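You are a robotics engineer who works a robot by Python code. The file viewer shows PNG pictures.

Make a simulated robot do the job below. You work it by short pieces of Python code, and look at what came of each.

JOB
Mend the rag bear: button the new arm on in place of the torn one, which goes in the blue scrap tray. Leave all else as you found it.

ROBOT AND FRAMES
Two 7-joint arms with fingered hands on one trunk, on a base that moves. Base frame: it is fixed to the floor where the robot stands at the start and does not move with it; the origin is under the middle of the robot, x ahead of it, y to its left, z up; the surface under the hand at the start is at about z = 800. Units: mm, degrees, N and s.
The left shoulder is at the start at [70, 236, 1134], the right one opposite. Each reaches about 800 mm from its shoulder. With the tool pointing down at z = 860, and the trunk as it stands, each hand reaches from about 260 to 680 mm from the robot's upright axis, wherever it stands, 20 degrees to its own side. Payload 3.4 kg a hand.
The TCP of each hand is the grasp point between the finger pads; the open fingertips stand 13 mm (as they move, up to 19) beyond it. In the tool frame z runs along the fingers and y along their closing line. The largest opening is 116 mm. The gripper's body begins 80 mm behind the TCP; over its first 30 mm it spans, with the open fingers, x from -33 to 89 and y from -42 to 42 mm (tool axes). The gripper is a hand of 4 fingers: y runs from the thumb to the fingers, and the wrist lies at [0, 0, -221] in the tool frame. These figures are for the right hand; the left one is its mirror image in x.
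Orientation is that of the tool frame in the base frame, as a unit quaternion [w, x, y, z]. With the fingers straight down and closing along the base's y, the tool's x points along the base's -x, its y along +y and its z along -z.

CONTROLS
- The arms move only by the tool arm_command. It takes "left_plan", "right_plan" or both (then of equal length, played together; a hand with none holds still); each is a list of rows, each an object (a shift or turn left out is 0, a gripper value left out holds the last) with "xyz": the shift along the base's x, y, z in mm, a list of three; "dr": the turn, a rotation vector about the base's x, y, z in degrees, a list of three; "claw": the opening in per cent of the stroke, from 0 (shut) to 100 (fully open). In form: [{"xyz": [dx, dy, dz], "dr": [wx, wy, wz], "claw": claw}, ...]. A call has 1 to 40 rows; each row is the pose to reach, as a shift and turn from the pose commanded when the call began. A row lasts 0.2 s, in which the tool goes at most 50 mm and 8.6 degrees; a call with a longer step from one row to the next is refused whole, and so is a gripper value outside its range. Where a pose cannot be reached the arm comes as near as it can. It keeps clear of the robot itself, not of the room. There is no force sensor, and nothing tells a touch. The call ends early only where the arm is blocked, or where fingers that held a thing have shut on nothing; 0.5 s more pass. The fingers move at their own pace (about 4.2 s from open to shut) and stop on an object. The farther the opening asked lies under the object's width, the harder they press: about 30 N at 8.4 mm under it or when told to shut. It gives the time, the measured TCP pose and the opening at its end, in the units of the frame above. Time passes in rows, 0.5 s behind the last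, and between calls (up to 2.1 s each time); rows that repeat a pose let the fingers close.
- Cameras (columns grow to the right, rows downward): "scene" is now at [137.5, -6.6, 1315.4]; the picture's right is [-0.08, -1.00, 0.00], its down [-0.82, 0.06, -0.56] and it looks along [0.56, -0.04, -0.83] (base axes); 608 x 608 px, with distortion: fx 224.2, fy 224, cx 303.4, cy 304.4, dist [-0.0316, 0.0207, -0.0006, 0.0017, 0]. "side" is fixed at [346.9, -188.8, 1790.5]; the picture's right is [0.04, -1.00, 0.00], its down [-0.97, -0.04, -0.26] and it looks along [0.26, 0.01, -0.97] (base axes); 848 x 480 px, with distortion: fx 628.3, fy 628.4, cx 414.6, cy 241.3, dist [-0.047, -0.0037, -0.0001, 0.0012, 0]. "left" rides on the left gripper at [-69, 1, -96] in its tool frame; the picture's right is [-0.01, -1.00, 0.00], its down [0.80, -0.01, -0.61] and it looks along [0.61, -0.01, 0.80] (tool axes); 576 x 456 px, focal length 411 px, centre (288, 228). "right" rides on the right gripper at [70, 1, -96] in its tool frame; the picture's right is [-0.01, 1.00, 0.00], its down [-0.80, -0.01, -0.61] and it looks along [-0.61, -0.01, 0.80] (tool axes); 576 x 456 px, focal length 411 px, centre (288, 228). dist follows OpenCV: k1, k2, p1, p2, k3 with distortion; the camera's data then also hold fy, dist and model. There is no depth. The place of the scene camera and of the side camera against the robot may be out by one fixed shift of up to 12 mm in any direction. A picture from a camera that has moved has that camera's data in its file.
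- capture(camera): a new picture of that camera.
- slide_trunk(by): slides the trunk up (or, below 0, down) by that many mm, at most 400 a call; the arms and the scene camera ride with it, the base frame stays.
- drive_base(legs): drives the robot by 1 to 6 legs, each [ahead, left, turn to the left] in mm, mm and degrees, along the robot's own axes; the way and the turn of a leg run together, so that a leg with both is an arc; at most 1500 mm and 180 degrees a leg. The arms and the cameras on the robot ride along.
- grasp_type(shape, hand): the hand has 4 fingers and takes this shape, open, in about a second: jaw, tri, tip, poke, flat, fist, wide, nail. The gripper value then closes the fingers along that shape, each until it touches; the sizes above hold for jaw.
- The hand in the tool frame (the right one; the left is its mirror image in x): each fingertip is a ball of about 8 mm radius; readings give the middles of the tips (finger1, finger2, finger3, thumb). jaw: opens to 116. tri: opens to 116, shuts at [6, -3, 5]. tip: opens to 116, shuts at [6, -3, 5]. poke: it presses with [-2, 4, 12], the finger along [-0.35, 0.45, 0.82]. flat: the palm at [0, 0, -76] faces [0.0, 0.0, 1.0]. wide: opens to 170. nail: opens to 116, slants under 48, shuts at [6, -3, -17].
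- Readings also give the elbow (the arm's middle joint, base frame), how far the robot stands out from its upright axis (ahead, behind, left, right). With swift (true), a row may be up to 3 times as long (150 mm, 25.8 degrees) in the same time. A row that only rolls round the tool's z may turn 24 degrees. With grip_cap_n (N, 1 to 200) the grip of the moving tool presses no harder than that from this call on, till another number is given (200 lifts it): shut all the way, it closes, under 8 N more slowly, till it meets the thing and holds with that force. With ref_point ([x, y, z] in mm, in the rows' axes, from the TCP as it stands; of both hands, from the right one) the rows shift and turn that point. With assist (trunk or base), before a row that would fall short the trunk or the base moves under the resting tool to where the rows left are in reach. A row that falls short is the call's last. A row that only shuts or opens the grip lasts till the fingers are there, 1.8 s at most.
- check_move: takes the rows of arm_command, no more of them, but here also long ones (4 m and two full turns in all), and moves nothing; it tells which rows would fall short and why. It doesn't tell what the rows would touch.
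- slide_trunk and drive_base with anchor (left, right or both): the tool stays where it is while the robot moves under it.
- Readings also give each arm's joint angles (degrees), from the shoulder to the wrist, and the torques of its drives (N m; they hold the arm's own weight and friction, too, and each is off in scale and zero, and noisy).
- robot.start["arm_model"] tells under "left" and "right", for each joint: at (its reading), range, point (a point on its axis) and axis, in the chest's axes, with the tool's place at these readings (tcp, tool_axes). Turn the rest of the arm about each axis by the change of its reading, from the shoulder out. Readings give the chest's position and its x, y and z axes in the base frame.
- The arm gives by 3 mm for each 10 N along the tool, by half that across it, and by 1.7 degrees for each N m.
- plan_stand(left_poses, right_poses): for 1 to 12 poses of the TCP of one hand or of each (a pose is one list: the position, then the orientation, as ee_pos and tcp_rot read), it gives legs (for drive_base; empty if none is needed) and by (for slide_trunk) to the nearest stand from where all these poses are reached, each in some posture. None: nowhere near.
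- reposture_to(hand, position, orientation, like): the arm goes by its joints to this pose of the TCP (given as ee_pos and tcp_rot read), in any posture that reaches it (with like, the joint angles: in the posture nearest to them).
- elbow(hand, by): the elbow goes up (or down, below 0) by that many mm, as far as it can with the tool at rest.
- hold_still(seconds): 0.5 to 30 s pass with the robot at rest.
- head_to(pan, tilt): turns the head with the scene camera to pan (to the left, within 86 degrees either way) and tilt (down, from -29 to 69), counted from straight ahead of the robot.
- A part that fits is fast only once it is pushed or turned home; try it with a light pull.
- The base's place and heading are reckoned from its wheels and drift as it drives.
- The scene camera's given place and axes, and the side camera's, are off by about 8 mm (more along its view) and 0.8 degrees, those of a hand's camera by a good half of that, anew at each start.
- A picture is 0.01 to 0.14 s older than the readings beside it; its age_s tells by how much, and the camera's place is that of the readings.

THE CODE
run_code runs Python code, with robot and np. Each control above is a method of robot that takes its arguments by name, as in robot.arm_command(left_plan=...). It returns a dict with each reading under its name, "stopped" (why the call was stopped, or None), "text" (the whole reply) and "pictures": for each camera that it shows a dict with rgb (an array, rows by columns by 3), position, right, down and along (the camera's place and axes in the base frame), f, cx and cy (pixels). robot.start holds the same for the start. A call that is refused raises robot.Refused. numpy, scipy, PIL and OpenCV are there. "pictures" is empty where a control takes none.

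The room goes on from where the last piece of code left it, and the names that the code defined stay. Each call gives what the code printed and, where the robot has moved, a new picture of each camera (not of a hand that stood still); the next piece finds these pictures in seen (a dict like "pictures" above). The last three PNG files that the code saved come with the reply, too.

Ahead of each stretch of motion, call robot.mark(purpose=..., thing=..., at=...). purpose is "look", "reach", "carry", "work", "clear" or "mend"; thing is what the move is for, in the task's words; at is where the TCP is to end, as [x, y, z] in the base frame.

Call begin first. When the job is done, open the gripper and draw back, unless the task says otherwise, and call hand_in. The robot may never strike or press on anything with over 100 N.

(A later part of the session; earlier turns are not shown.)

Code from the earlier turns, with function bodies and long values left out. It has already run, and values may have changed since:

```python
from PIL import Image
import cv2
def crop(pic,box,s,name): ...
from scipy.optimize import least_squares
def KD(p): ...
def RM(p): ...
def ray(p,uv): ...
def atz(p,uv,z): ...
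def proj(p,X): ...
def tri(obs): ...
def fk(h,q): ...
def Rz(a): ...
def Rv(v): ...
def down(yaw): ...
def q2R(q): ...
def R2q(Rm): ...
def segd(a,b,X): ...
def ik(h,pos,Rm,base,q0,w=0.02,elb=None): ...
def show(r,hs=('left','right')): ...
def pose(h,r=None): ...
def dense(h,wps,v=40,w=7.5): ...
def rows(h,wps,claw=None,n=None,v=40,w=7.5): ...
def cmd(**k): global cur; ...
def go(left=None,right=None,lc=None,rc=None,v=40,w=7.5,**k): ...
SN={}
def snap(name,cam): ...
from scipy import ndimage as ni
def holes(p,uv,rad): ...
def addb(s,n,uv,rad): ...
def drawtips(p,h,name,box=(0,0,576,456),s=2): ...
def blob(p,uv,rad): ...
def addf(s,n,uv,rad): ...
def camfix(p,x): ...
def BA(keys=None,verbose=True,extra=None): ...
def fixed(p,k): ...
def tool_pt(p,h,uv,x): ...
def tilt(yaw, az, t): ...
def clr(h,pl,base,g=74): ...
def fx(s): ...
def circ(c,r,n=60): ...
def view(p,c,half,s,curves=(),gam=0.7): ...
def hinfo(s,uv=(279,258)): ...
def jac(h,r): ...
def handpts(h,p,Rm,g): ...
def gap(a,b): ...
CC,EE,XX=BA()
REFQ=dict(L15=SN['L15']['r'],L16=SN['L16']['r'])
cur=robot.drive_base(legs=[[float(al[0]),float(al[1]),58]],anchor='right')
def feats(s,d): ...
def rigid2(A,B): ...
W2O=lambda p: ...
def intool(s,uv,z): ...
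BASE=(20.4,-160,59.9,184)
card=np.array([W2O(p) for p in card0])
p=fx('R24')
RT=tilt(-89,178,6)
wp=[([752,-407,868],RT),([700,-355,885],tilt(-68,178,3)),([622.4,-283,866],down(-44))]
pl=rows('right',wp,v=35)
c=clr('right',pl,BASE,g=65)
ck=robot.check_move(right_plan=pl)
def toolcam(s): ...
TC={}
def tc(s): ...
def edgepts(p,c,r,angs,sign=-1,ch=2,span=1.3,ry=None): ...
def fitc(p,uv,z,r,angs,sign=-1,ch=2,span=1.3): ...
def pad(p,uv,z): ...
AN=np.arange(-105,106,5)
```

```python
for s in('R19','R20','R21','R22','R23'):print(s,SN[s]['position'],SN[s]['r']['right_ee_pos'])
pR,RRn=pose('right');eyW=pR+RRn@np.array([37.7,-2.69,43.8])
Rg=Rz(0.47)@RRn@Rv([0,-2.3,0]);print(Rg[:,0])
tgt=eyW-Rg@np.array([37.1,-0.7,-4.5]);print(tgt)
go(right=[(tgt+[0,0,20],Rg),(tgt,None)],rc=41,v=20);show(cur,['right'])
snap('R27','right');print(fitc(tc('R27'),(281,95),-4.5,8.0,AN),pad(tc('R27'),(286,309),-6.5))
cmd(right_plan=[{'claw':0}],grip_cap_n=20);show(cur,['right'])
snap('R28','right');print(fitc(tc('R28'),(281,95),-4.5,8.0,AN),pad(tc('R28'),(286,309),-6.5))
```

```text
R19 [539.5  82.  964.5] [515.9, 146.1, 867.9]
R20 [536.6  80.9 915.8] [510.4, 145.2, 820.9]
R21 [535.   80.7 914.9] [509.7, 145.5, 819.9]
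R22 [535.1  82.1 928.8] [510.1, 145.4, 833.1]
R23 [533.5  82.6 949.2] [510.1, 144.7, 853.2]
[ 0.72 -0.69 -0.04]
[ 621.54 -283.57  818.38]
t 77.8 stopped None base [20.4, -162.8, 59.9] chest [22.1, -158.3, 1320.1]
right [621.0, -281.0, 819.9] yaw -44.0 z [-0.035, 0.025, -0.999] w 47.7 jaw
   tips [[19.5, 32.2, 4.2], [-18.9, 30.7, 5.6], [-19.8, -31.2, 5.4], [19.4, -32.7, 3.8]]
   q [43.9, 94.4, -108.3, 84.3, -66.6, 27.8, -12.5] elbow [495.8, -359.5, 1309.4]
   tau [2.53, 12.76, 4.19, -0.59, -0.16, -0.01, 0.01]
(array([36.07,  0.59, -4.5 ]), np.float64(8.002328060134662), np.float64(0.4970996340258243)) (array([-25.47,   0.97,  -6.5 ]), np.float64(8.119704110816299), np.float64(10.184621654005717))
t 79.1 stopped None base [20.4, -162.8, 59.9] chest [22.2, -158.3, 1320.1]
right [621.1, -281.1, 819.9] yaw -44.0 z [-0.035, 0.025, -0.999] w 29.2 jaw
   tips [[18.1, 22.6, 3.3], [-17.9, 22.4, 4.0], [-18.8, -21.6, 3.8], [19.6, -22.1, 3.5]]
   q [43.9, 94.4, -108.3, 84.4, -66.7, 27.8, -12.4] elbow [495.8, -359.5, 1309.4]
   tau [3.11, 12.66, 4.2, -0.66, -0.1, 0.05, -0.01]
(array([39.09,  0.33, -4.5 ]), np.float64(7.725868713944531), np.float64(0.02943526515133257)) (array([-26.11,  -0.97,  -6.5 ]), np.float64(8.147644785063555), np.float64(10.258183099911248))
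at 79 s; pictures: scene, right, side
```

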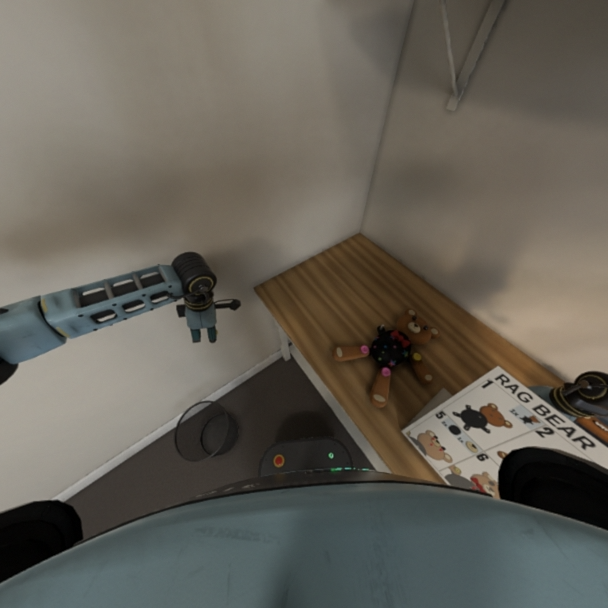

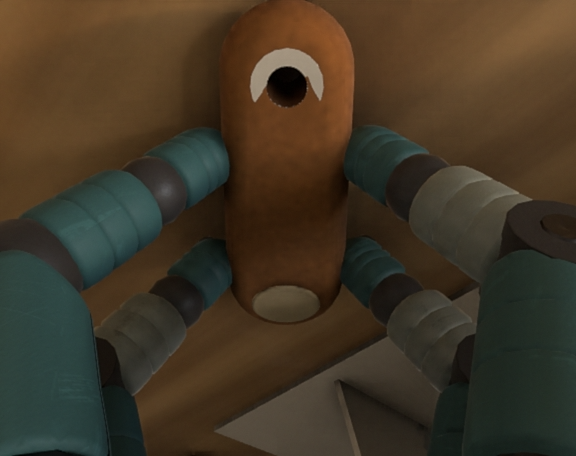

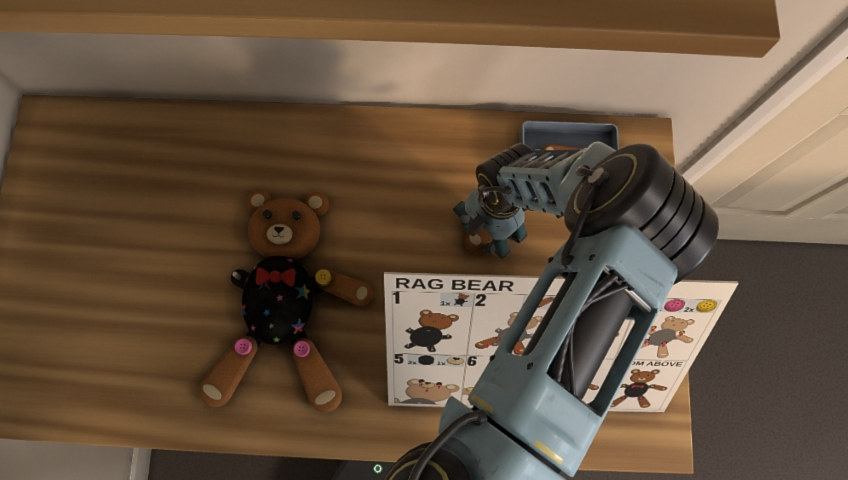

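```python
wp=[([630,-275,875],down(-46)),([635,-80,915],down(-55)),([575,110,905],down(-64)),([537.5,157.5,864],down(-66.7))]
pl=rows('right',wp);c=clr('right',pl,BASE,g=55);print(c);ck=robot.check_move(right_plan=pl);print(ck['text'])
if c[1].min()>95 and c[2].min()>50 and 'every row is in reach' in ck['text']:
    robot.mark(purpose='carry',thing='new arm onto the shoulder peg',at=[511,147,821])
    cmd(right_plan=pl);show(cur);snap('R29','right')
    print(fitc(tc('R29'),(287,85),-3.0,7.9,AN),pad(tc('R29'),(286,303),-5))
    Image.fromarray(view(SN['R29'],(340,70),110,5,gam=.5)[200:]).save('a.png')
```

```text
[[  0.   0.   0.   0.   0.   0.   0.   0.   0.   0.   0.   0.   0.   0.   0.]
 [115. 129. 136. 143. 149. 152. 154. 154. 153. 151. 149. 148. 146. 138. 137.]
 [ 82.  84.  72.  61.  71. 105. 124. 141. 154. 165. 183. 204. 218. 234. 241.]]
every row is in reach
right fingertips at the last pose, as now bent (base frame): [[527.0, 130.0, 860.0], [512.0, 165.0, 860.0], [552.0, 182.0, 860.0], [567.0, 147.0, 860.0]]
t 83.4 stopped None base [20.4, -162.8, 59.9] chest [22.0, -156.7, 1318.1]
left [31.0, 339.5, 960.6] yaw 162.2 z [-0.247, 0.075, -0.966] w 12.8 tri
   tips [[-18.9, 14.6, 2.5], [18.7, 3.9, 4.1], [18.6, -4.7, 3.7], [-19.2, -16.1, 4.1]]
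   q [68.9, 46.9, -89.6, 102.0, -112.6, 92.6, -110.5] elbow [-207.9, 276.1, 1243.9]
   tau [10.44, 1.46, 4.85, 0.97, -0.05, 0.34, -0.06]
right [540.6, 156.5, 864.6] yaw -66.4 z [0.001, 0.002, -1.0] w 29.3 jaw
   tips [[18.1, 22.6, 3.3], [-17.9, 22.4, 4.0], [-18.8, -21.6, 3.8], [19.6, -22.1, 3.5]]
   q [59.2, 40.1, -82.6, 64.5, -106.4, 68.3, 62.4] elbow [492.4, -124.9, 1207.3]
   tau [17.07, 2.77, 7.53, 0.97, -0.04, 0.01, -0.05]
(array([38.55,  0.37, -3.  ]), np.float64(7.865377225533177), np.float64(0.02814227587872399)) (array([-27.88,  -0.95,  -5.  ]), np.float64(8.264936889536607), np.float64(10.566564363396303))
at 83 s; pictures: scene, right, side, a.png
```

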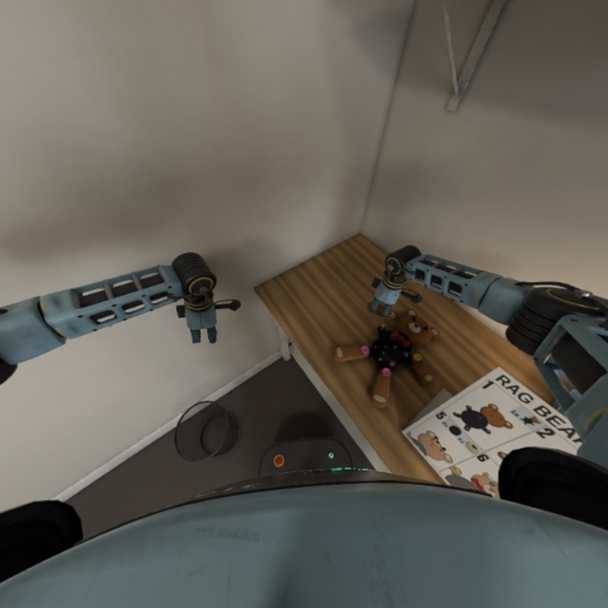

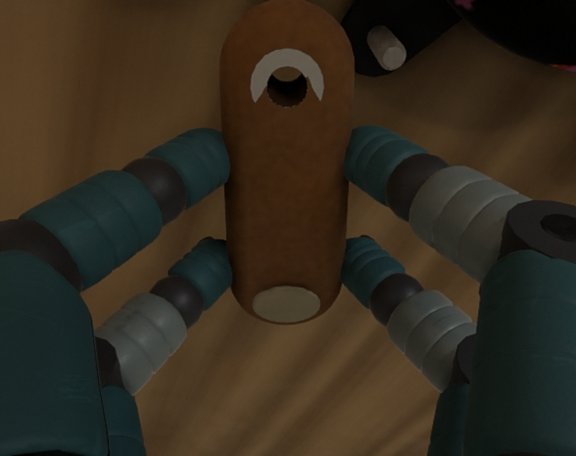

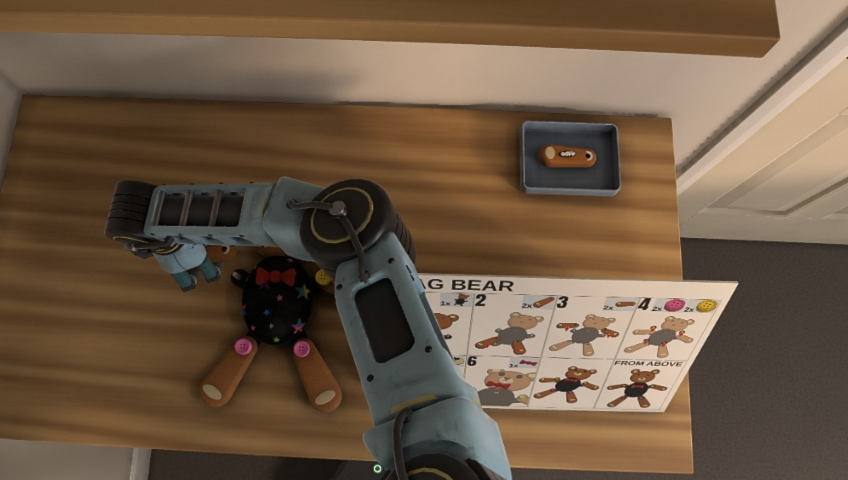

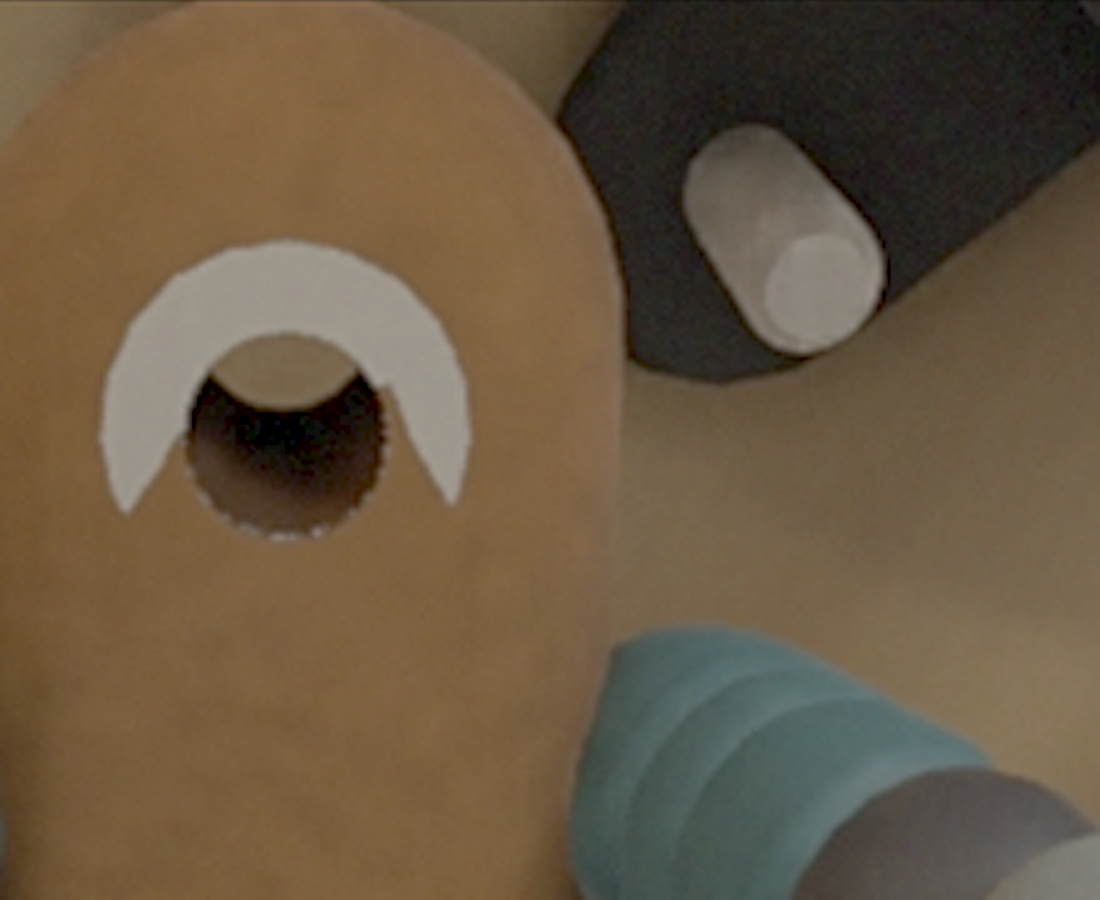

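```python
p=tc('R29');p24=tc('R24')
c29=fitc(p,(287,85),-3,4.4,np.arange(-40,41,5),sign=1,span=.8);print('top in',c29)
for nm,q,z0,c in(('torn',p24,-4.5,[37.05,-1.32]),('new',p,-3,[38.55,.37])):
    for dz in(17,19):
        E=edgepts(q,np.array([*c,z0+dz]),4.3,np.arange(145,216,5),sign=-1,ch=1,span=1.2);X=np.array([atz(q,e,z0+dz) for e in E])[:,:2]
        s=least_squares(lambda x:np.linalg.norm(X-x,axis=1)-4.3,c);print(nm,dz,s.x-c)
print('peg R21',[atz(tc('R21'),(276.3,102.9),z) for z in(-9,-10,-11)])
print('peg R19',[atz(tc('R19'),(293.5,50),z) for z in(38,39)])
pg=atz(p,(393.5,56.9),34.2);print('peg',pg,'base',[atz(p,(379.7,38.8),z) for z in(56,58,60)])
pR,RRn=pose('right');d=RRn@np.array([pg[0]-38.55,pg[1]-0.37,0]);d[2]=-11;print(d)
cmd(right_plan=[{'xyz':(d*f).tolist()} for f in(.35,.75,1)]);show(cur,['right']);snap('R30','right')
Image.fromarray(np.hstack([view(SN[s],c,45,6,gam=.5) for s,c in(('R23',(279,95)),('R30',(287,85)))])).save('a.png')
```

```text
top in (array([38.48,  0.38, -3.  ]), np.float64(4.415492083106458), np.float64(0.011685177092411373))
torn 17 [0.28 0.05]
torn 19 [-0.41  0.02]
new 17 [ 0.05 -0.09]
new 19 [-0.6  -0.09]
peg R21 [array([37.31, -1.79, -9.  ]), array([ 37.69,  -1.76, -10.  ]), array([ 38.06,  -1.73, -11.  ])]
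peg R19 [array([35.74,  2.47, 38.  ]), array([35.49,  2.48, 39.  ])]
peg [34.33 31.64 34.2 ] base [array([34.33, 31.58, 56.  ]), array([33.87, 32.  , 58.  ]), array([33.41, 32.42, 60.  ])]
[-30.35  -8.64 -11.  ]
t 84.4 stopped None base [20.4, -162.8, 59.9] chest [21.9, -156.6, 1318.1]
right [511.1, 148.7, 853.1] yaw -66.4 z [0.003, 0.001, -1.0] w 29.3 jaw
   tips [[18.1, 22.6, 3.3], [-17.9, 22.4, 4.0], [-18.8, -21.6, 3.8], [19.6, -22.1, 3.5]]
   q [57.2, 41.5, -83.9, 71.5, -109.2, 67.3, 68.9] elbow [491.9, -132.3, 1198.4]
   tau [16.22, 4.1, 7.77, 1.42, -0.02, 0.09, -0.02]
at 84 s; pictures: scene, right, side, a.png
```

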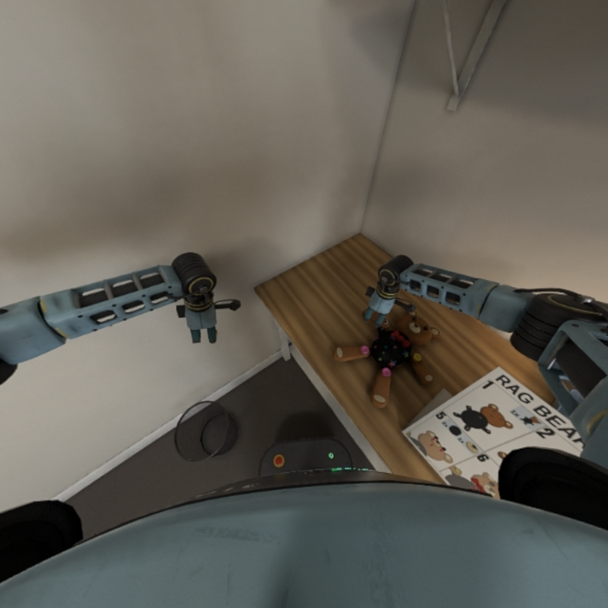

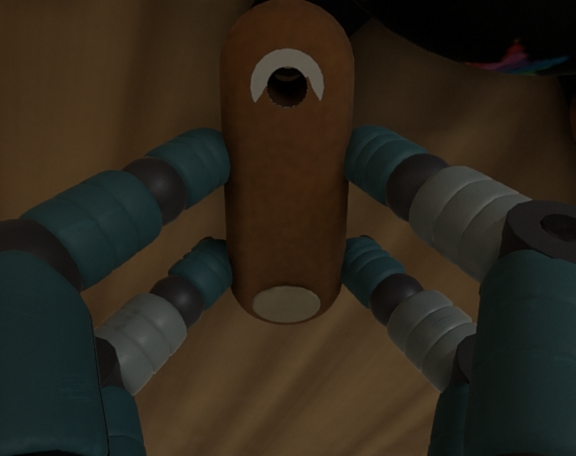

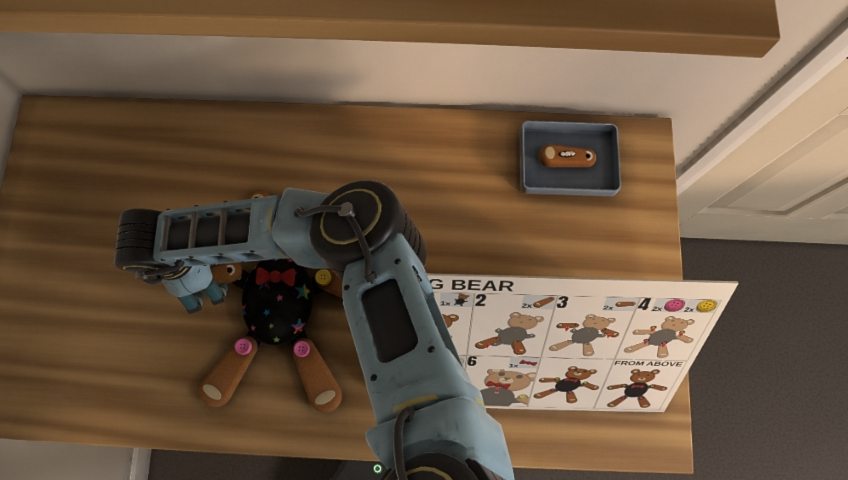

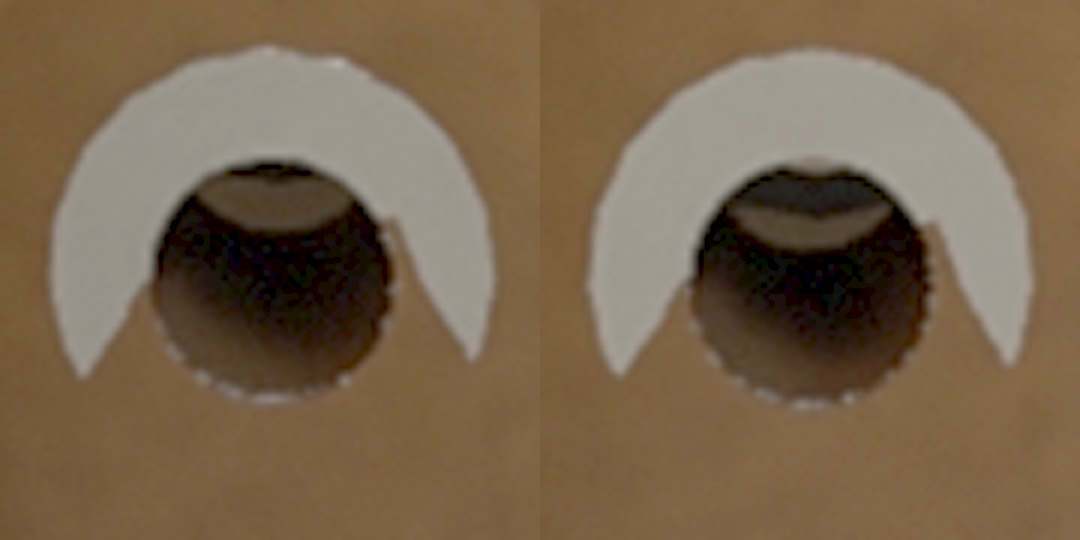

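```python
p=tc('R30');print('edge',atz(p,(287.3,67.8),24),'expect x',38.55-4)
a=atz(tc('R23'),(279.1,79.7),52);b=atz(p,(288,75.3),52);print('tab shift',b-a,'hole shift',np.array([38.55-37.05,.37+1.32]))
def warp(s,z,box,res=0.1):
    q=tc(s);xs=np.arange(box[0],box[1],res);ys=np.arange(box[2],box[3],res);X,Y=np.meshgrid(xs,ys,indexing='ij')
    uv=proj(q,np.c_[X.ravel(),Y.ravel(),np.full(X.size,z)]).astype(np.float32)
    return cv2.remap(q['rgb'],uv[:,0].reshape(X.shape),uv[:,1].reshape(X.shape),cv2.INTER_CUBIC).astype(np.float32)
c=atz(tc('R23'),(508,58),25);A=warp('R23',25,(c[0]-6,c[0]+6,c[1]-13,c[1]+13));Bm=warp('R30',25,(c[0]-11,c[0]+11,c[1]-18,c[1]+18))
m=cv2.matchTemplate(Bm,A,cv2.TM_CCOEFF_NORMED);i,j=np.unravel_index(m.argmax(),m.shape);print('star shift',i*.1-5,j*.1-5,m.max())
```

```text
edge [34.69  0.55 24.  ] expect x 34.55
tab shift [1.44 3.09 0.  ] hole shift [1.5  1.69]
star shift -0.2999999999999998 2.9000000000000004 0.98308134
at 84 s; pictures: none, as the robot has not moved
```

```python
pR,RRn=pose('right');d=RRn@np.array([0,0.4,0]);t0=np.array(cur['right_joint torques'])
cmd(right_plan=[{'xyz':[d[0],d[1],-z]} for z in(2.5,5.5,8.5,12)]);show(cur,['right']);snap('R31','right')
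F=(t0[0]-cur['right_joint torques'][0])/jac('right',cur)[0,2];print('F',F);ims=['R31']
if F<4:
    cmd(right_plan=[{'xyz':[0,0,-z]} for z in(6,12,17,20)]);show(cur,['right']);snap('R32','right');ims.append('R32')
    print('F',(t0[0]-cur['right_joint torques'][0])/jac('right',cur)[0,2])
Image.fromarray(np.hstack([view(SN[s],(287,85),50,4,gam=.5) for s in ims]+[view(SN['R21'],(279,95),50,4,gam=.5)])).save('a.png')
```

```text
t 85.6 stopped None base [20.4, -162.8, 59.9] chest [22.0, -156.6, 1318.1]
right [510.0, 148.2, 842.7] yaw -66.4 z [0.001, 0.002, -1.0] w 29.3 jaw
   tips [[18.1, 22.6, 3.3], [-17.9, 22.4, 4.0], [-18.8, -21.6, 3.8], [19.6, -22.1, 3.5]]
   q [56.3, 40.2, -84.1, 69.2, -109.4, 65.9, 68.2] elbow [487.5, -127.7, 1195.7]
   tau [16.14, 2.71, 7.34, 1.17, -0.13, -0.01, 0.01]
F 0.1814303096695165
t 86.9 stopped None base [20.4, -162.8, 59.9] chest [21.9, -156.6, 1318.1]
right [510.3, 149.6, 820.5] yaw -66.4 z [0.001, 0.002, -1.0] w 29.3 jaw
   tips [[18.9, 20.2, 4.0], [-17.9, 22.4, 4.0], [-18.8, -21.6, 3.8], [19.6, -22.1, 3.5]]
   q [54.7, 37.6, -84.4, 64.4, -109.5, 63.4, 66.4] elbow [480.1, -122.4, 1186.7]
   tau [16.09, 2.83, 7.05, 1.03, -0.09, 0.0, -0.05]
F 0.29439963639760364
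at 87 s; pictures: scene, right, side, a.png
```

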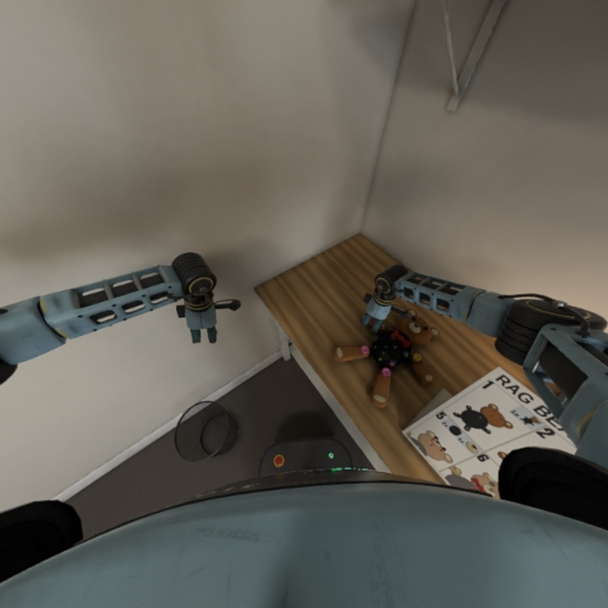

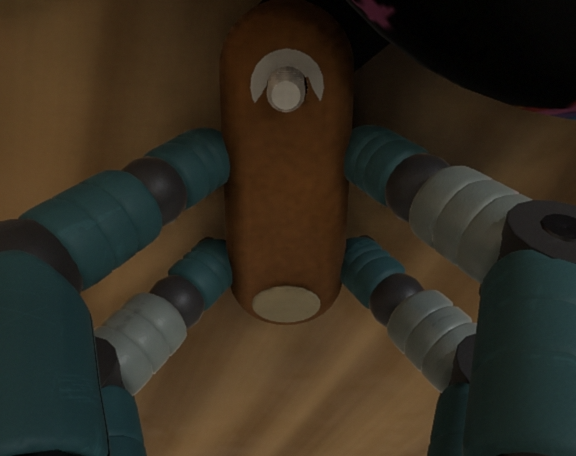

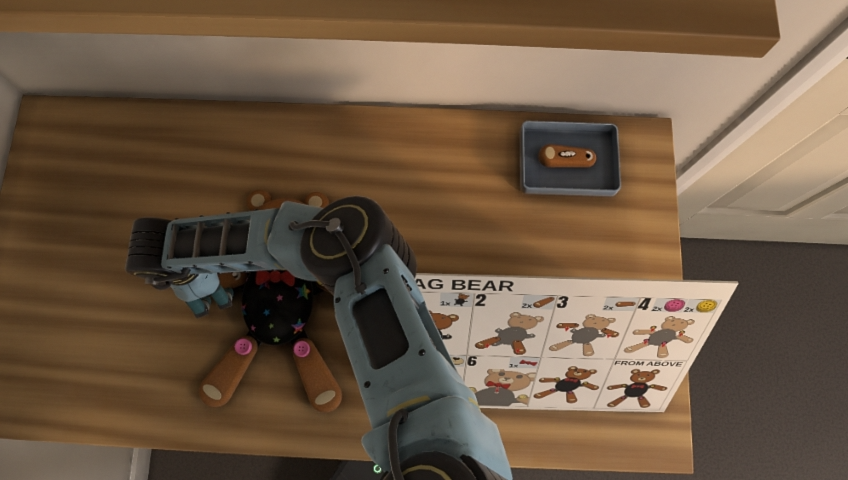

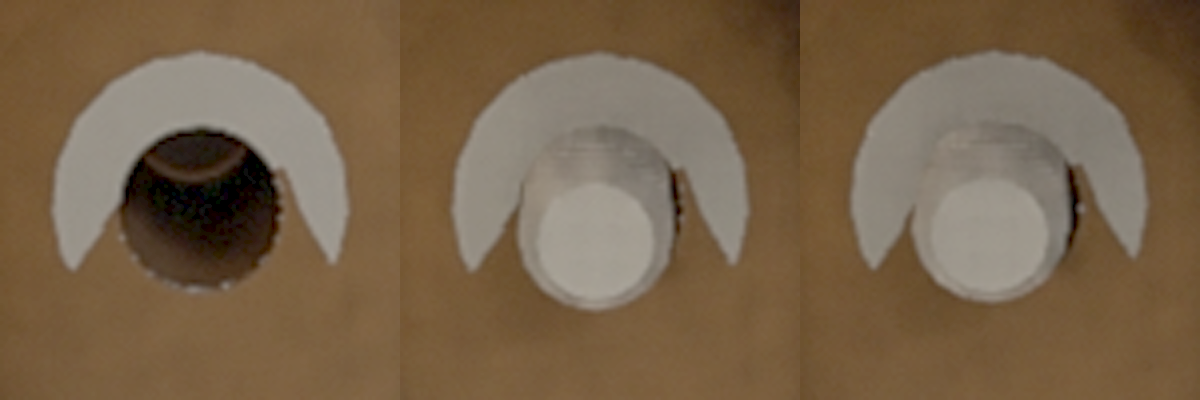

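```python
robot.mark(purpose='work',thing='new arm (press it home)',at=[510.3,149,819])
cmd(right_plan=[{'xyz':[0,0,-1.2]},{'xyz':[0,0,-2.4]}]);show(cur,['right']);snap('R33','right')
F=(t0[0]-cur['right_joint torques'][0])/jac('right',cur)[0,2];print('F',F)
print(fitc(tc('R33'),(287,85),-3.0,7.9,AN),pad(tc('R33'),(286,303),-5))
Image.fromarray(np.hstack([view(SN[s],(287,85),50,4,gam=.5) for s in ('R32','R33')]+[view(SN['R21'],(279,95),50,4,gam=.5)])).save('a.png')
```

```text
t 87.5 stopped None base [20.4, -162.8, 59.9] chest [21.7, -156.6, 1318.2]
right [510.0, 149.3, 820.1] yaw -66.4 z [0.004, 0.002, -1.0] w 29.5 jaw
   tips [[18.9, 20.2, 4.0], [-17.9, 22.4, 4.0], [-18.8, -21.6, 3.8], [19.6, -22.1, 3.5]]
   q [54.6, 37.6, -84.4, 64.5, -109.6, 63.4, 66.5] elbow [479.0, -124.7, 1184.7]
   tau [13.54, 2.53, 5.6, 0.97, 0.07, 0.12, -0.03]
F 6.080277250226312
(array([38.37,  0.21, -3.  ]), np.float64(7.895974674283705), np.float64(0.028936049556304955)) (array([-28.  ,  -1.04,  -5.  ]), np.float64(8.182974386909326), np.float64(10.56288280825204))
at 87 s; pictures: scene, side, a.png
```

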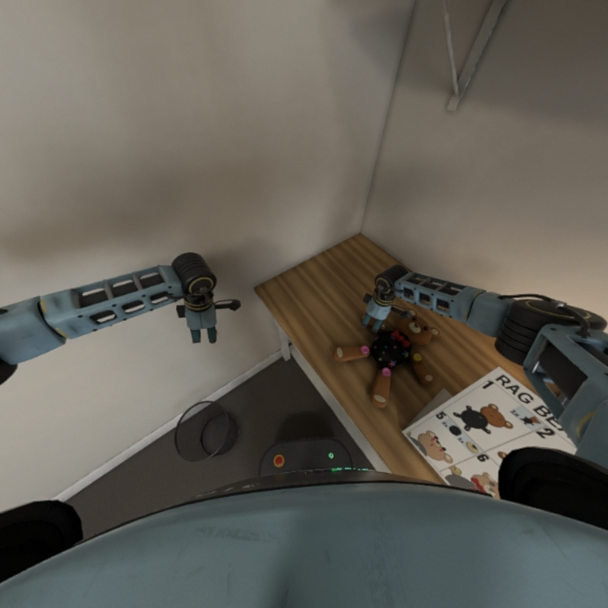

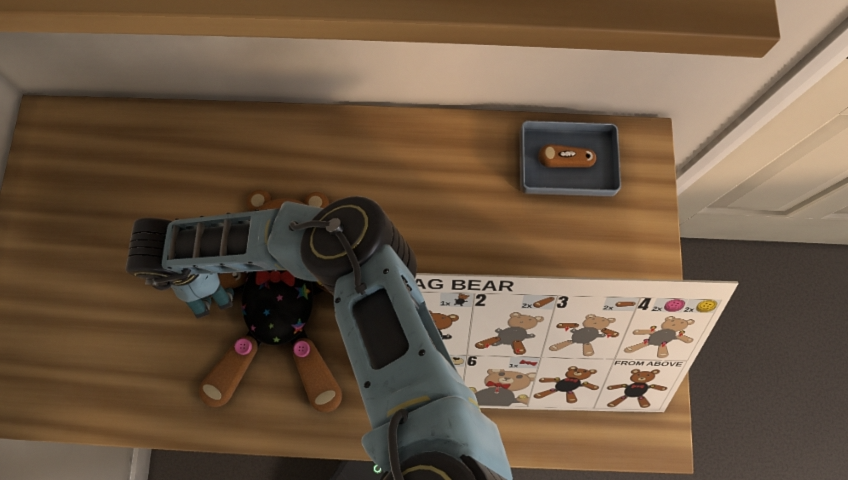

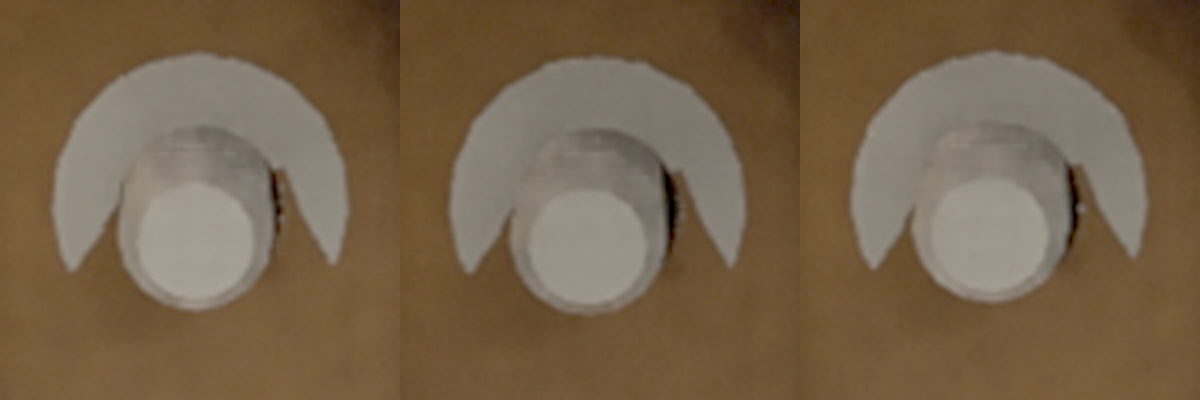

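```python
park=np.array([20.4,-162.8,0])+Rz(59.9)@np.array([335,-40,985]);print(park)
robot.mark(purpose='clear',thing='new arm',at=park.tolist())
cmd(right_plan=[{'xyz':[0,0,1.5],'claw':40},{'xyz':[0,0,1.5],'claw':40}]);show(cur,['right']);snap('R34','right')
pR,RRn=pose('right')
wp=[(pR+[0,0,45],None),([400,135,945],down(-66)),(park,down(-66))]
pl=rows('right',wp);ck=robot.check_move(right_plan=pl);print(ck['text'])
if cur['right_grip_width']>41 and 'every row is in reach' in ck['text']:
    cmd(right_plan=pl);show(cur)
th=np.radians(-59.9);Mf=lambda t:np.array([[np.sin(t),-(1-np.cos(t))],[1-np.cos(t),np.sin(t)]])/th
al2=np.linalg.solve(Mf(th),(Rz(-59.9)@np.array([45-20.4,162.8,0]))[:2]);print(al2)
loc=lambda p:Rz(-59.9)@(np.array(p)-[20.4,-162.8,0])
for f in np.linspace(0,1,9):
    xy=np.array([20.4,-162.8,0])+Rz(59.9)@np.r_[Mf(th*f)@al2,0];hd=59.9*(1-f);W=lambda p:xy+Rz(hd)@loc(p)
    hp,rad=handpts('right',*pose('right'),31)
    print(xy[:2],'corner x',round((xy+Rz(hd)@[135,-135,0])[0]+80),'L elbow y',round(W(cur['left_elbow'])[1]),'R elbow',W(cur['right_elbow']).round(0),'hand-card',round(gap((np.array([W(a) for a in hp]),rad),(card,np.zeros(len(card))))))
Image.fromarray(SN['R34']['rgb']).save('a.png')
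```

```text
[223.01 106.97 985.  ]
t 88.4 stopped None base [20.4, -162.8, 59.9] chest [22.0, -156.5, 1318.1]
right [508.8, 148.4, 819.1] yaw -66.4 z [0.001, 0.002, -1.0] w 46.6 jaw
   tips [[18.3, 31.3, 4.4], [-18.4, 30.6, 5.1], [-20.3, -31.3, 5.2], [18.8, -31.2, 4.5]]
   q [54.5, 37.5, -84.4, 64.3, -109.6, 63.3, 66.4] elbow [479.0, -124.7, 1184.7]
   tau [16.63, 4.01, 7.01, 1.48, -0.15, 0.04, 0.0]
every row is in reach
right fingertips at the last pose, as now bent (base frame): [[203.0, 76.0, 982.0], [187.0, 111.0, 981.0], [244.0, 136.0, 981.0], [259.0, 101.0, 982.0]]
t 91.3 stopped None base [20.4, -162.8, 59.9] chest [20.1, -156.1, 1320.1]
left [30.6, 339.8, 960.4] yaw 162.2 z [-0.247, 0.075, -0.966] w 12.8 tri
   tips [[-18.9, 14.6, 2.5], [18.7, 3.9, 4.1], [18.6, -4.7, 3.7], [-19.2, -16.1, 4.1]]
   q [68.9, 46.8, -89.6, 101.8, -112.7, 92.5, -110.5] elbow [-210.5, 277.0, 1244.8]
   tau [10.38, 1.59, 4.84, 1.0, -0.06, 0.31, -0.07]
right [221.8, 107.1, 987.3] yaw -66.1 z [0.003, 0.001, -1.0] w 46.6 jaw
   tips [[18.3, 31.3, 4.4], [-18.4, 30.6, 5.1], [-20.3, -31.3, 5.2], [19.4, -32.3, 5.5]]
   q [63.4, 29.3, -86.9, 119.3, -115.4, 92.6, 124.8] elbow [464.8, -79.1, 1207.5]
   tau [13.78, 0.17, 8.46, 1.96, -0.01, -0.01, -0.06]
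[107.42 134.84]
[  20.4 -162.8] corner x 285 L elbow y 277 R elbow [ 465.  -79. 1208.] hand-card 259
[  13.88 -142.28] corner x 283 L elbow y 324 R elbow [ 465. -117. 1208.] hand-card 239
[  10.1  -121.08] corner x 281 L elbow y 363 R elbow [ 461. -155. 1208.] hand-card 220
[  9.11 -99.57] corner x 278 L elbow y 395 R elbow [ 452. -192. 1208.] hand-card 200
[ 10.93 -78.11] corner x 275 L elbow y 418 R elbow [ 438. -227. 1208.] hand-card 177
[ 15.53 -57.07] corner x 272 L elbow y 432 R elbow [ 419. -261. 1208.] hand-card 147
[ 22.83 -36.82] corner x 268 L elbow y 438 R elbow [ 397. -291. 1207.] hand-card 117
[ 32.71 -17.68] corner x 264 L elbow y 434 R elbow [ 370. -319. 1207.] hand-card 88
[45.  0.] corner x 260 L elbow y 420 R elbow [ 340. -342. 1208.] hand-card 62
at 91 s; pictures: scene, right, side, a.png
```

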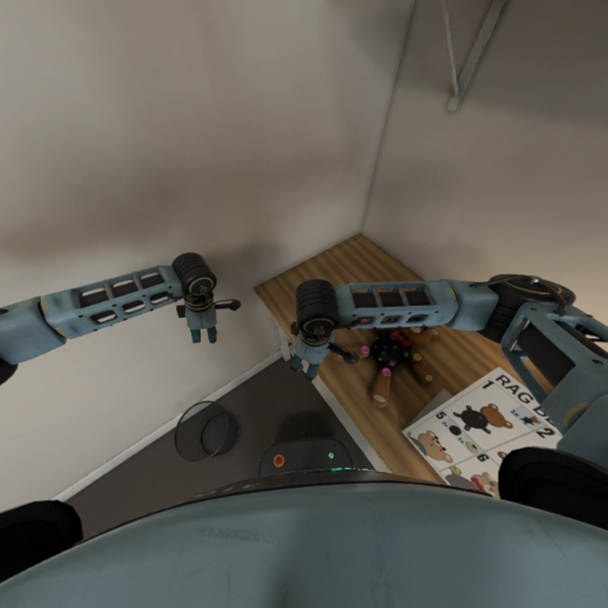

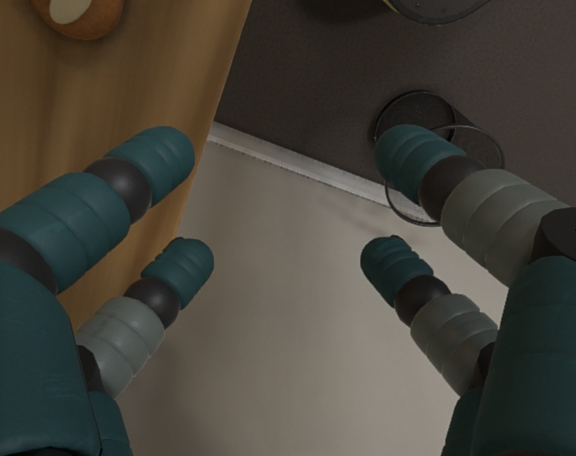

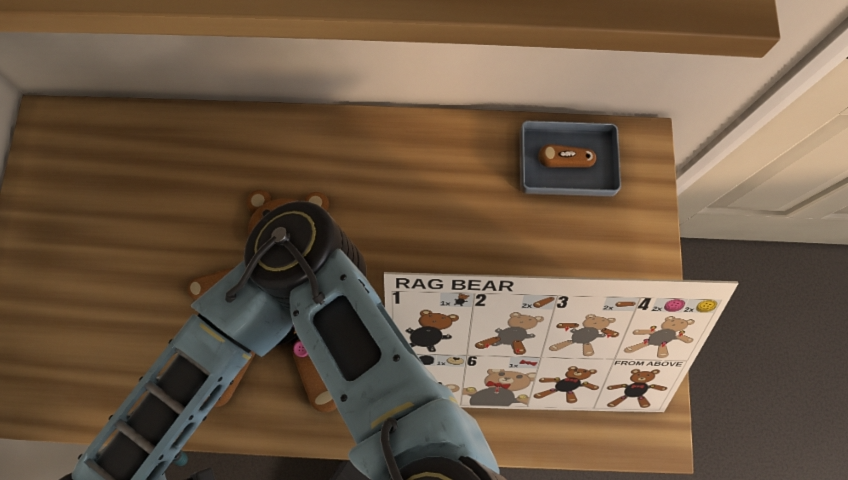

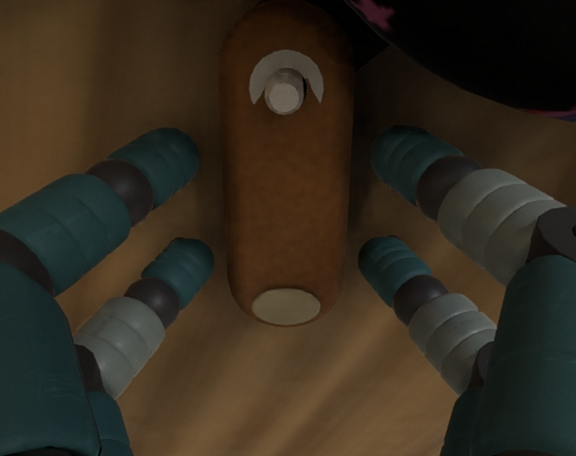

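```python
robot.mark(purpose='carry',thing='button onto the new arm',at=[528,121,860])
cur=robot.drive_base(legs=[[float(al2[0]),float(al2[1]),-58.5]]);show(cur)
snap('L20','left');snap('C3','scene');print(hinfo('L20',(281,166)))
```

```text
t 94.6 stopped None base [38.8, 1.9, 1.1] chest [46.9, 6.9, 1319.9]
left [477.3, 253.0, 960.5] yaw 103.4 z [-0.068, 0.25, -0.966] w 12.8 tri
   tips [[-18.9, 14.6, 2.5], [18.7, 3.9, 4.1], [18.6, -4.7, 3.7], [-17.5, -16.8, 4.0]]
   q [68.9, 46.8, -89.6, 101.8, -112.6, 92.5, -110.6] elbow [298.5, 425.2, 1243.3]
   tau [10.34, 1.78, 4.83, 1.19, -0.09, 0.34, -0.02]
right [375.4, -30.7, 986.5] yaw -124.8 z [0.001, -0.002, -1.0] w 46.6 jaw
   tips [[18.3, 31.3, 4.4], [-18.4, 30.6, 5.1], [-20.3, -31.3, 5.2], [19.4, -32.3, 5.5]]
   q [63.4, 29.4, -86.9, 119.2, -115.3, 92.5, 124.7] elbow [345.8, -334.6, 1210.5]
   tau [13.83, -0.8, 8.02, 2.18, -0.1, 0.13, 0.0]
(array([280.49, 167.5 ]), np.float64(12.759752642100317))
at 95 s; pictures: scene, right, left, side
```

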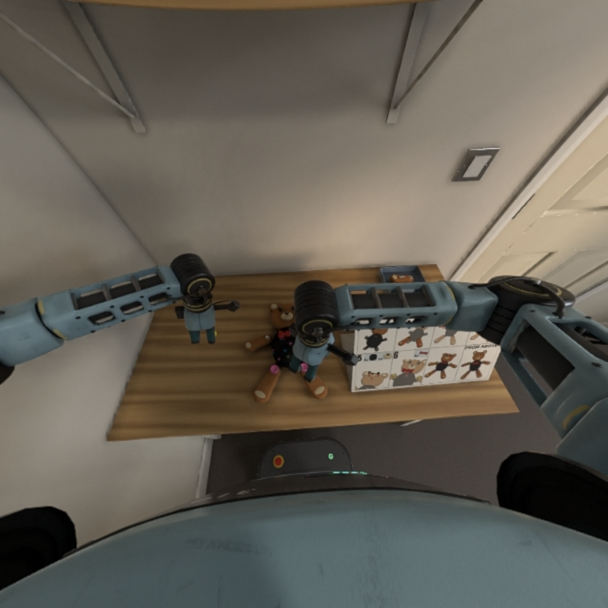

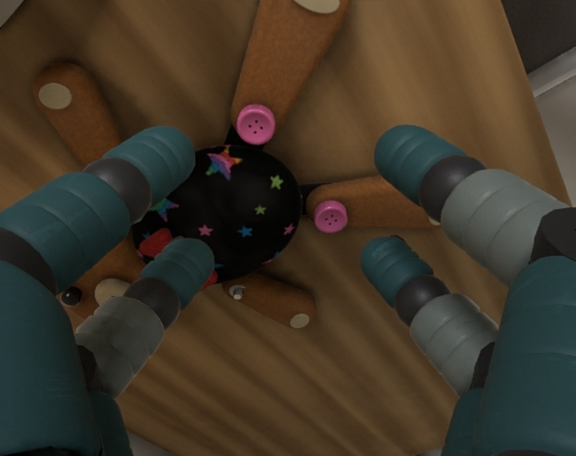

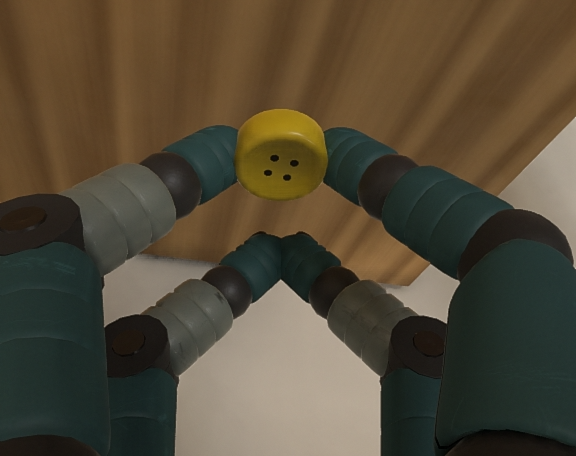

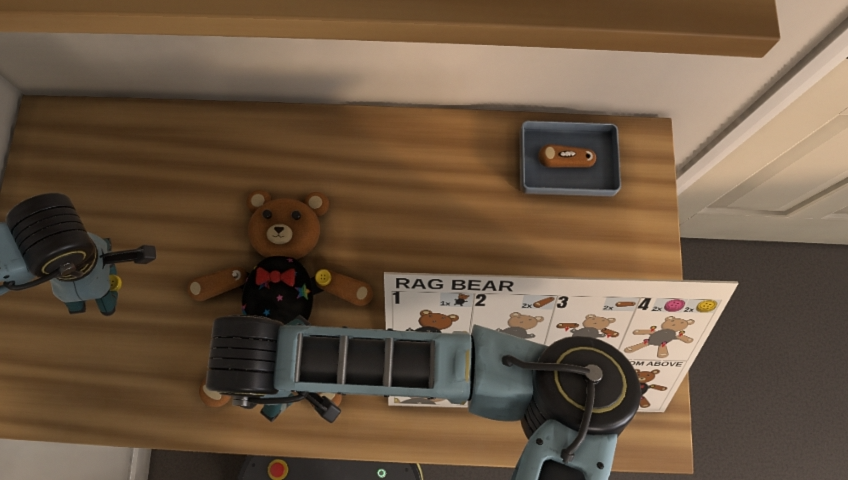

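```python
snap('R35','right')
f35=feats('R35',{'pR':((255,127),9),'pL':((331,219),7),'sP':((205,231),11),'sB':((245,232),10),'g1':((260,210),9),'pawR':((55,96),22)})
A=np.array([XX[n] for n in f35]);Bq=np.array([atz(fx('R35'),f35[n],XX[n][2]) for n in f35])
dth2,dd2,rs=rigid2(A,Bq);print(dth2,dd2,np.abs(rs).max())
pg1=Rz(dth2)@XX['yL']+dd2;pg2=atz(fx('R35'),(236,295.5),830.4);print(pg1,pg2)
R16=pose('left',REFQ['L16'])[1];off=np.array([527.2,121.0,859])-np.array([531.5,103.7,0])
RLn=Rz(dth2)@R16;tgt=np.r_[(pg1[:2]+pg2[:2])/2,0]+Rz(dth2)@off+[0,0,2];print(tgt)
wp=[(tgt+[-5,18,32],RLn),(tgt,RLn)];pl=rows('left',wp,v=35);pL,R0=pose('left')
gs=[round(gap(handpts('left',pL+x['xyz'],RLn,17),handpts('right',*pose('right'),31))) for x in pl];ck=robot.check_move(left_plan=pl);print(gs,ck['text'])
if min(gs)>25 and 'every row is in reach' in ck['text'] and np.linalg.norm(pg1[:2]-pg2[:2])<6:
    cmd(left_plan=pl);show(cur,['left']);snap('L21','left');snap('R36','right');print(hinfo('L21',(281,166)))
    Image.fromarray(np.hstack([view(SN[s],(280,130),75,4,gam=.6) for s in('L16','L21')])).save('a.png')
```

```text
0.47210089544798567 [-4.1  -3.25  0.  ] 0.6163285741620967
[527.13 104.5  831.99] [525.2  101.29 830.4 ]
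[521.72 120.16 861.  ]
[124, 107, 97, 92, 86, 81, 80] every row is in reach
left fingertips at the last pose, as now bent (base frame): [[540.0, 108.0, 853.0], [521.0, 142.0, 862.0], [512.0, 140.0, 862.0], [509.0, 102.0, 852.0]]
t 97.2 stopped None base [38.8, 1.9, 1.1] chest [47.4, 5.0, 1319.5]
left [519.8, 120.4, 861.3] yaw 103.0 z [-0.06, 0.253, -0.966] w 12.8 tri
   tips [[-18.9, 14.6, 2.5], [18.7, 3.9, 4.1], [18.6, -4.7, 3.7], [-17.5, -16.8, 4.0]]
   q [62.1, 12.8, -93.7, 64.3, -116.9, 84.0, -110.6] elbow [347.8, 278.8, 1188.8]
   tau [12.48, -0.47, 3.73, 1.27, -0.03, 0.34, -0.12]
(array([280.47, 167.43]), np.float64(12.742548155342483))
at 97 s; pictures: scene, left, side, a.png
```

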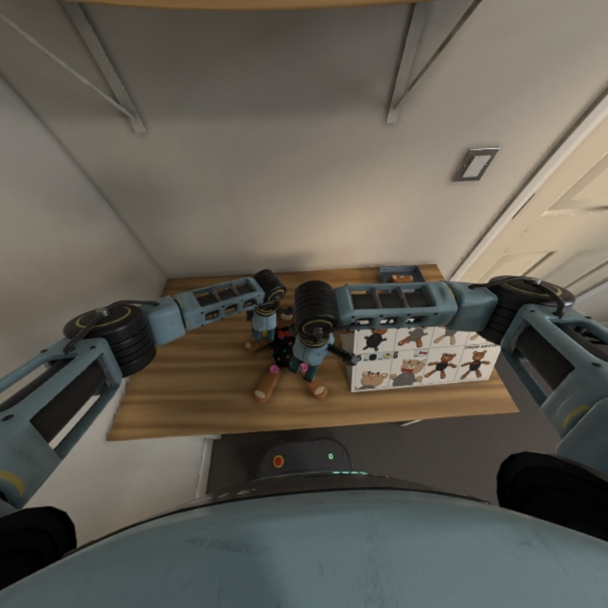

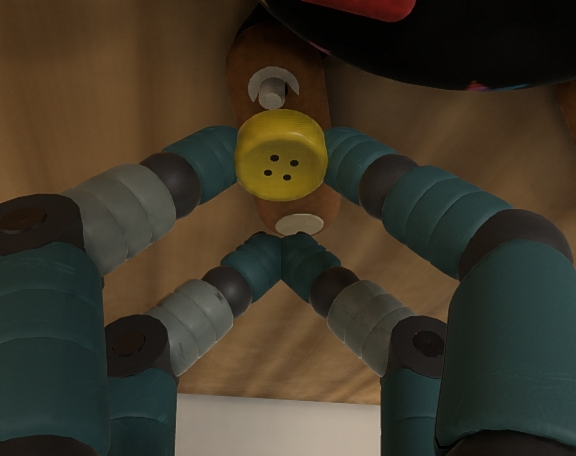

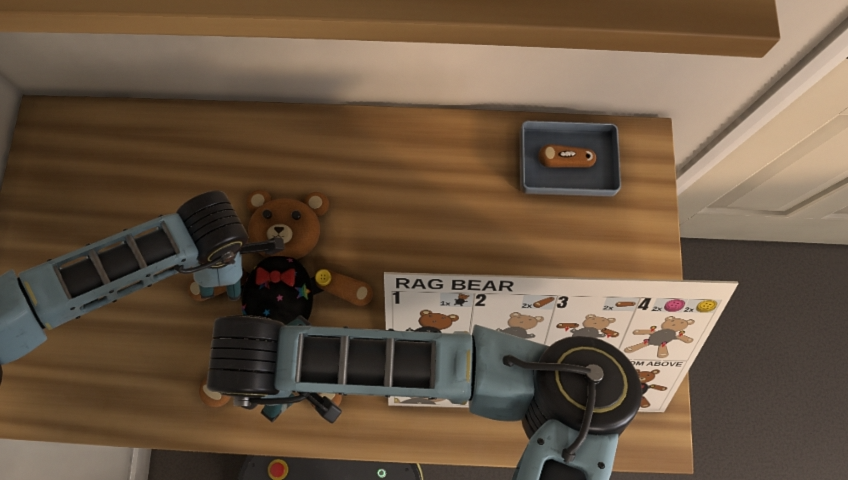

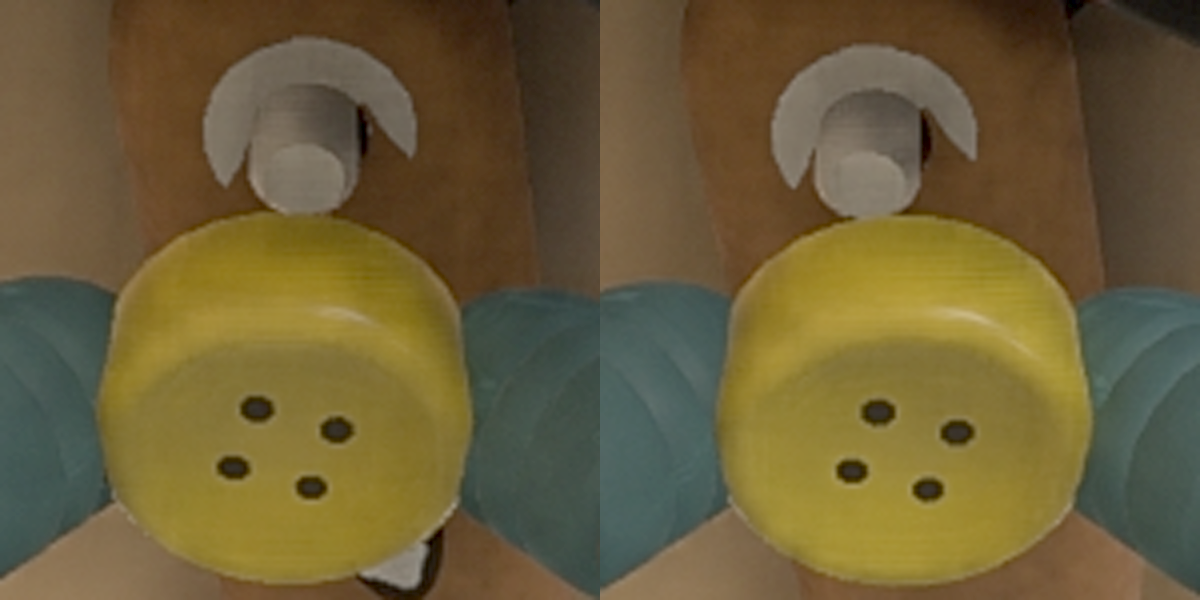

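```python
def gcam(s):
    q=tc(s);Rm=pose('left',SN[s]['r'])[1];yaw=np.degrees(np.arctan2(Rm[1,0],Rm[0,0]));Rm=tilt(90,270,15.1)
    q['position']=Rm@q['position'];q['right'],q['down'],q['along']=RM(q)@Rm.T;return q
def btn(s,uv,z):
    q=gcam(s);X=np.array([atz(q,u,z) for u in holes(SN[s],uv,17)]);c=X.mean(0);return c,np.linalg.norm(X-c,axis=1).mean()
for s,uv,z in[('L11',(286,115),-25.5),('L12',(277,158),-4.5),('L14',(281,166),-4.5),('L15',(276,167),-4.5),('L16',(276,167),-4.5),('L21',(280,167),-4.5)]:print(s,btn(s,uv,z))
AN2=np.arange(165,376,5)
for s,uv in[('L16',(282,87)),('L21',(273,88))]:
    q=gcam(s);c,r,e=fitc(q,uv,-35,7.9,AN2+8);o=q['position'];c2=o+(c-o)*7.86/r;print(s,c,r,e,'->',c2)
    pv={'L16':(205+303/4-.5,55+177/4-.5),'L21':(205+267/4-.5,55+182/4-.5)}[s];print('  peg top',atz(q,pv,c2[2]+5.6))
q=gcam('L16');print('paw16',pad(q,(306,226),-32)[0]);print(gcam('L21')['position'])
Image.fromarray(view(SN['R36'],(236,305),50,8,gam=.6)).save('a.png')
```

```text
L11 (array([ -1.95, -16.43, -25.5 ]), np.float64(3.613118600090623))
L12 (array([  0.23, -19.25,  -4.5 ]), np.float64(3.640610665559258))
L14 (array([ -0.88, -16.39,  -4.5 ]), np.float64(3.7044492020331))
L15 (array([  0.56, -16.16,  -4.5 ]), np.float64(3.8736187915504585))
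L16 (array([  0.62, -16.16,  -4.5 ]), np.float64(3.8674618562532364))
L21 (array([ -0.64, -15.9 ,  -4.5 ]), np.float64(3.8614770024064735))
L16 [ -0.8  -18.83 -35.  ] 7.999580466806767 0.03974540439893162 -> [ -0.81 -20.11 -33.12]
  peg top [ -0.34 -20.61 -27.52]
L21 [  1.88 -18.47 -35.  ] 7.725819460096051 0.04011719190121001 -> [  1.95 -17.19 -36.88]
  peg top [  2.4  -17.46 -31.28]
paw16 [-11.04  46.05 -32.  ]
[ -1.76 -92.21  72.99]
at 97 s; pictures: a.png
```

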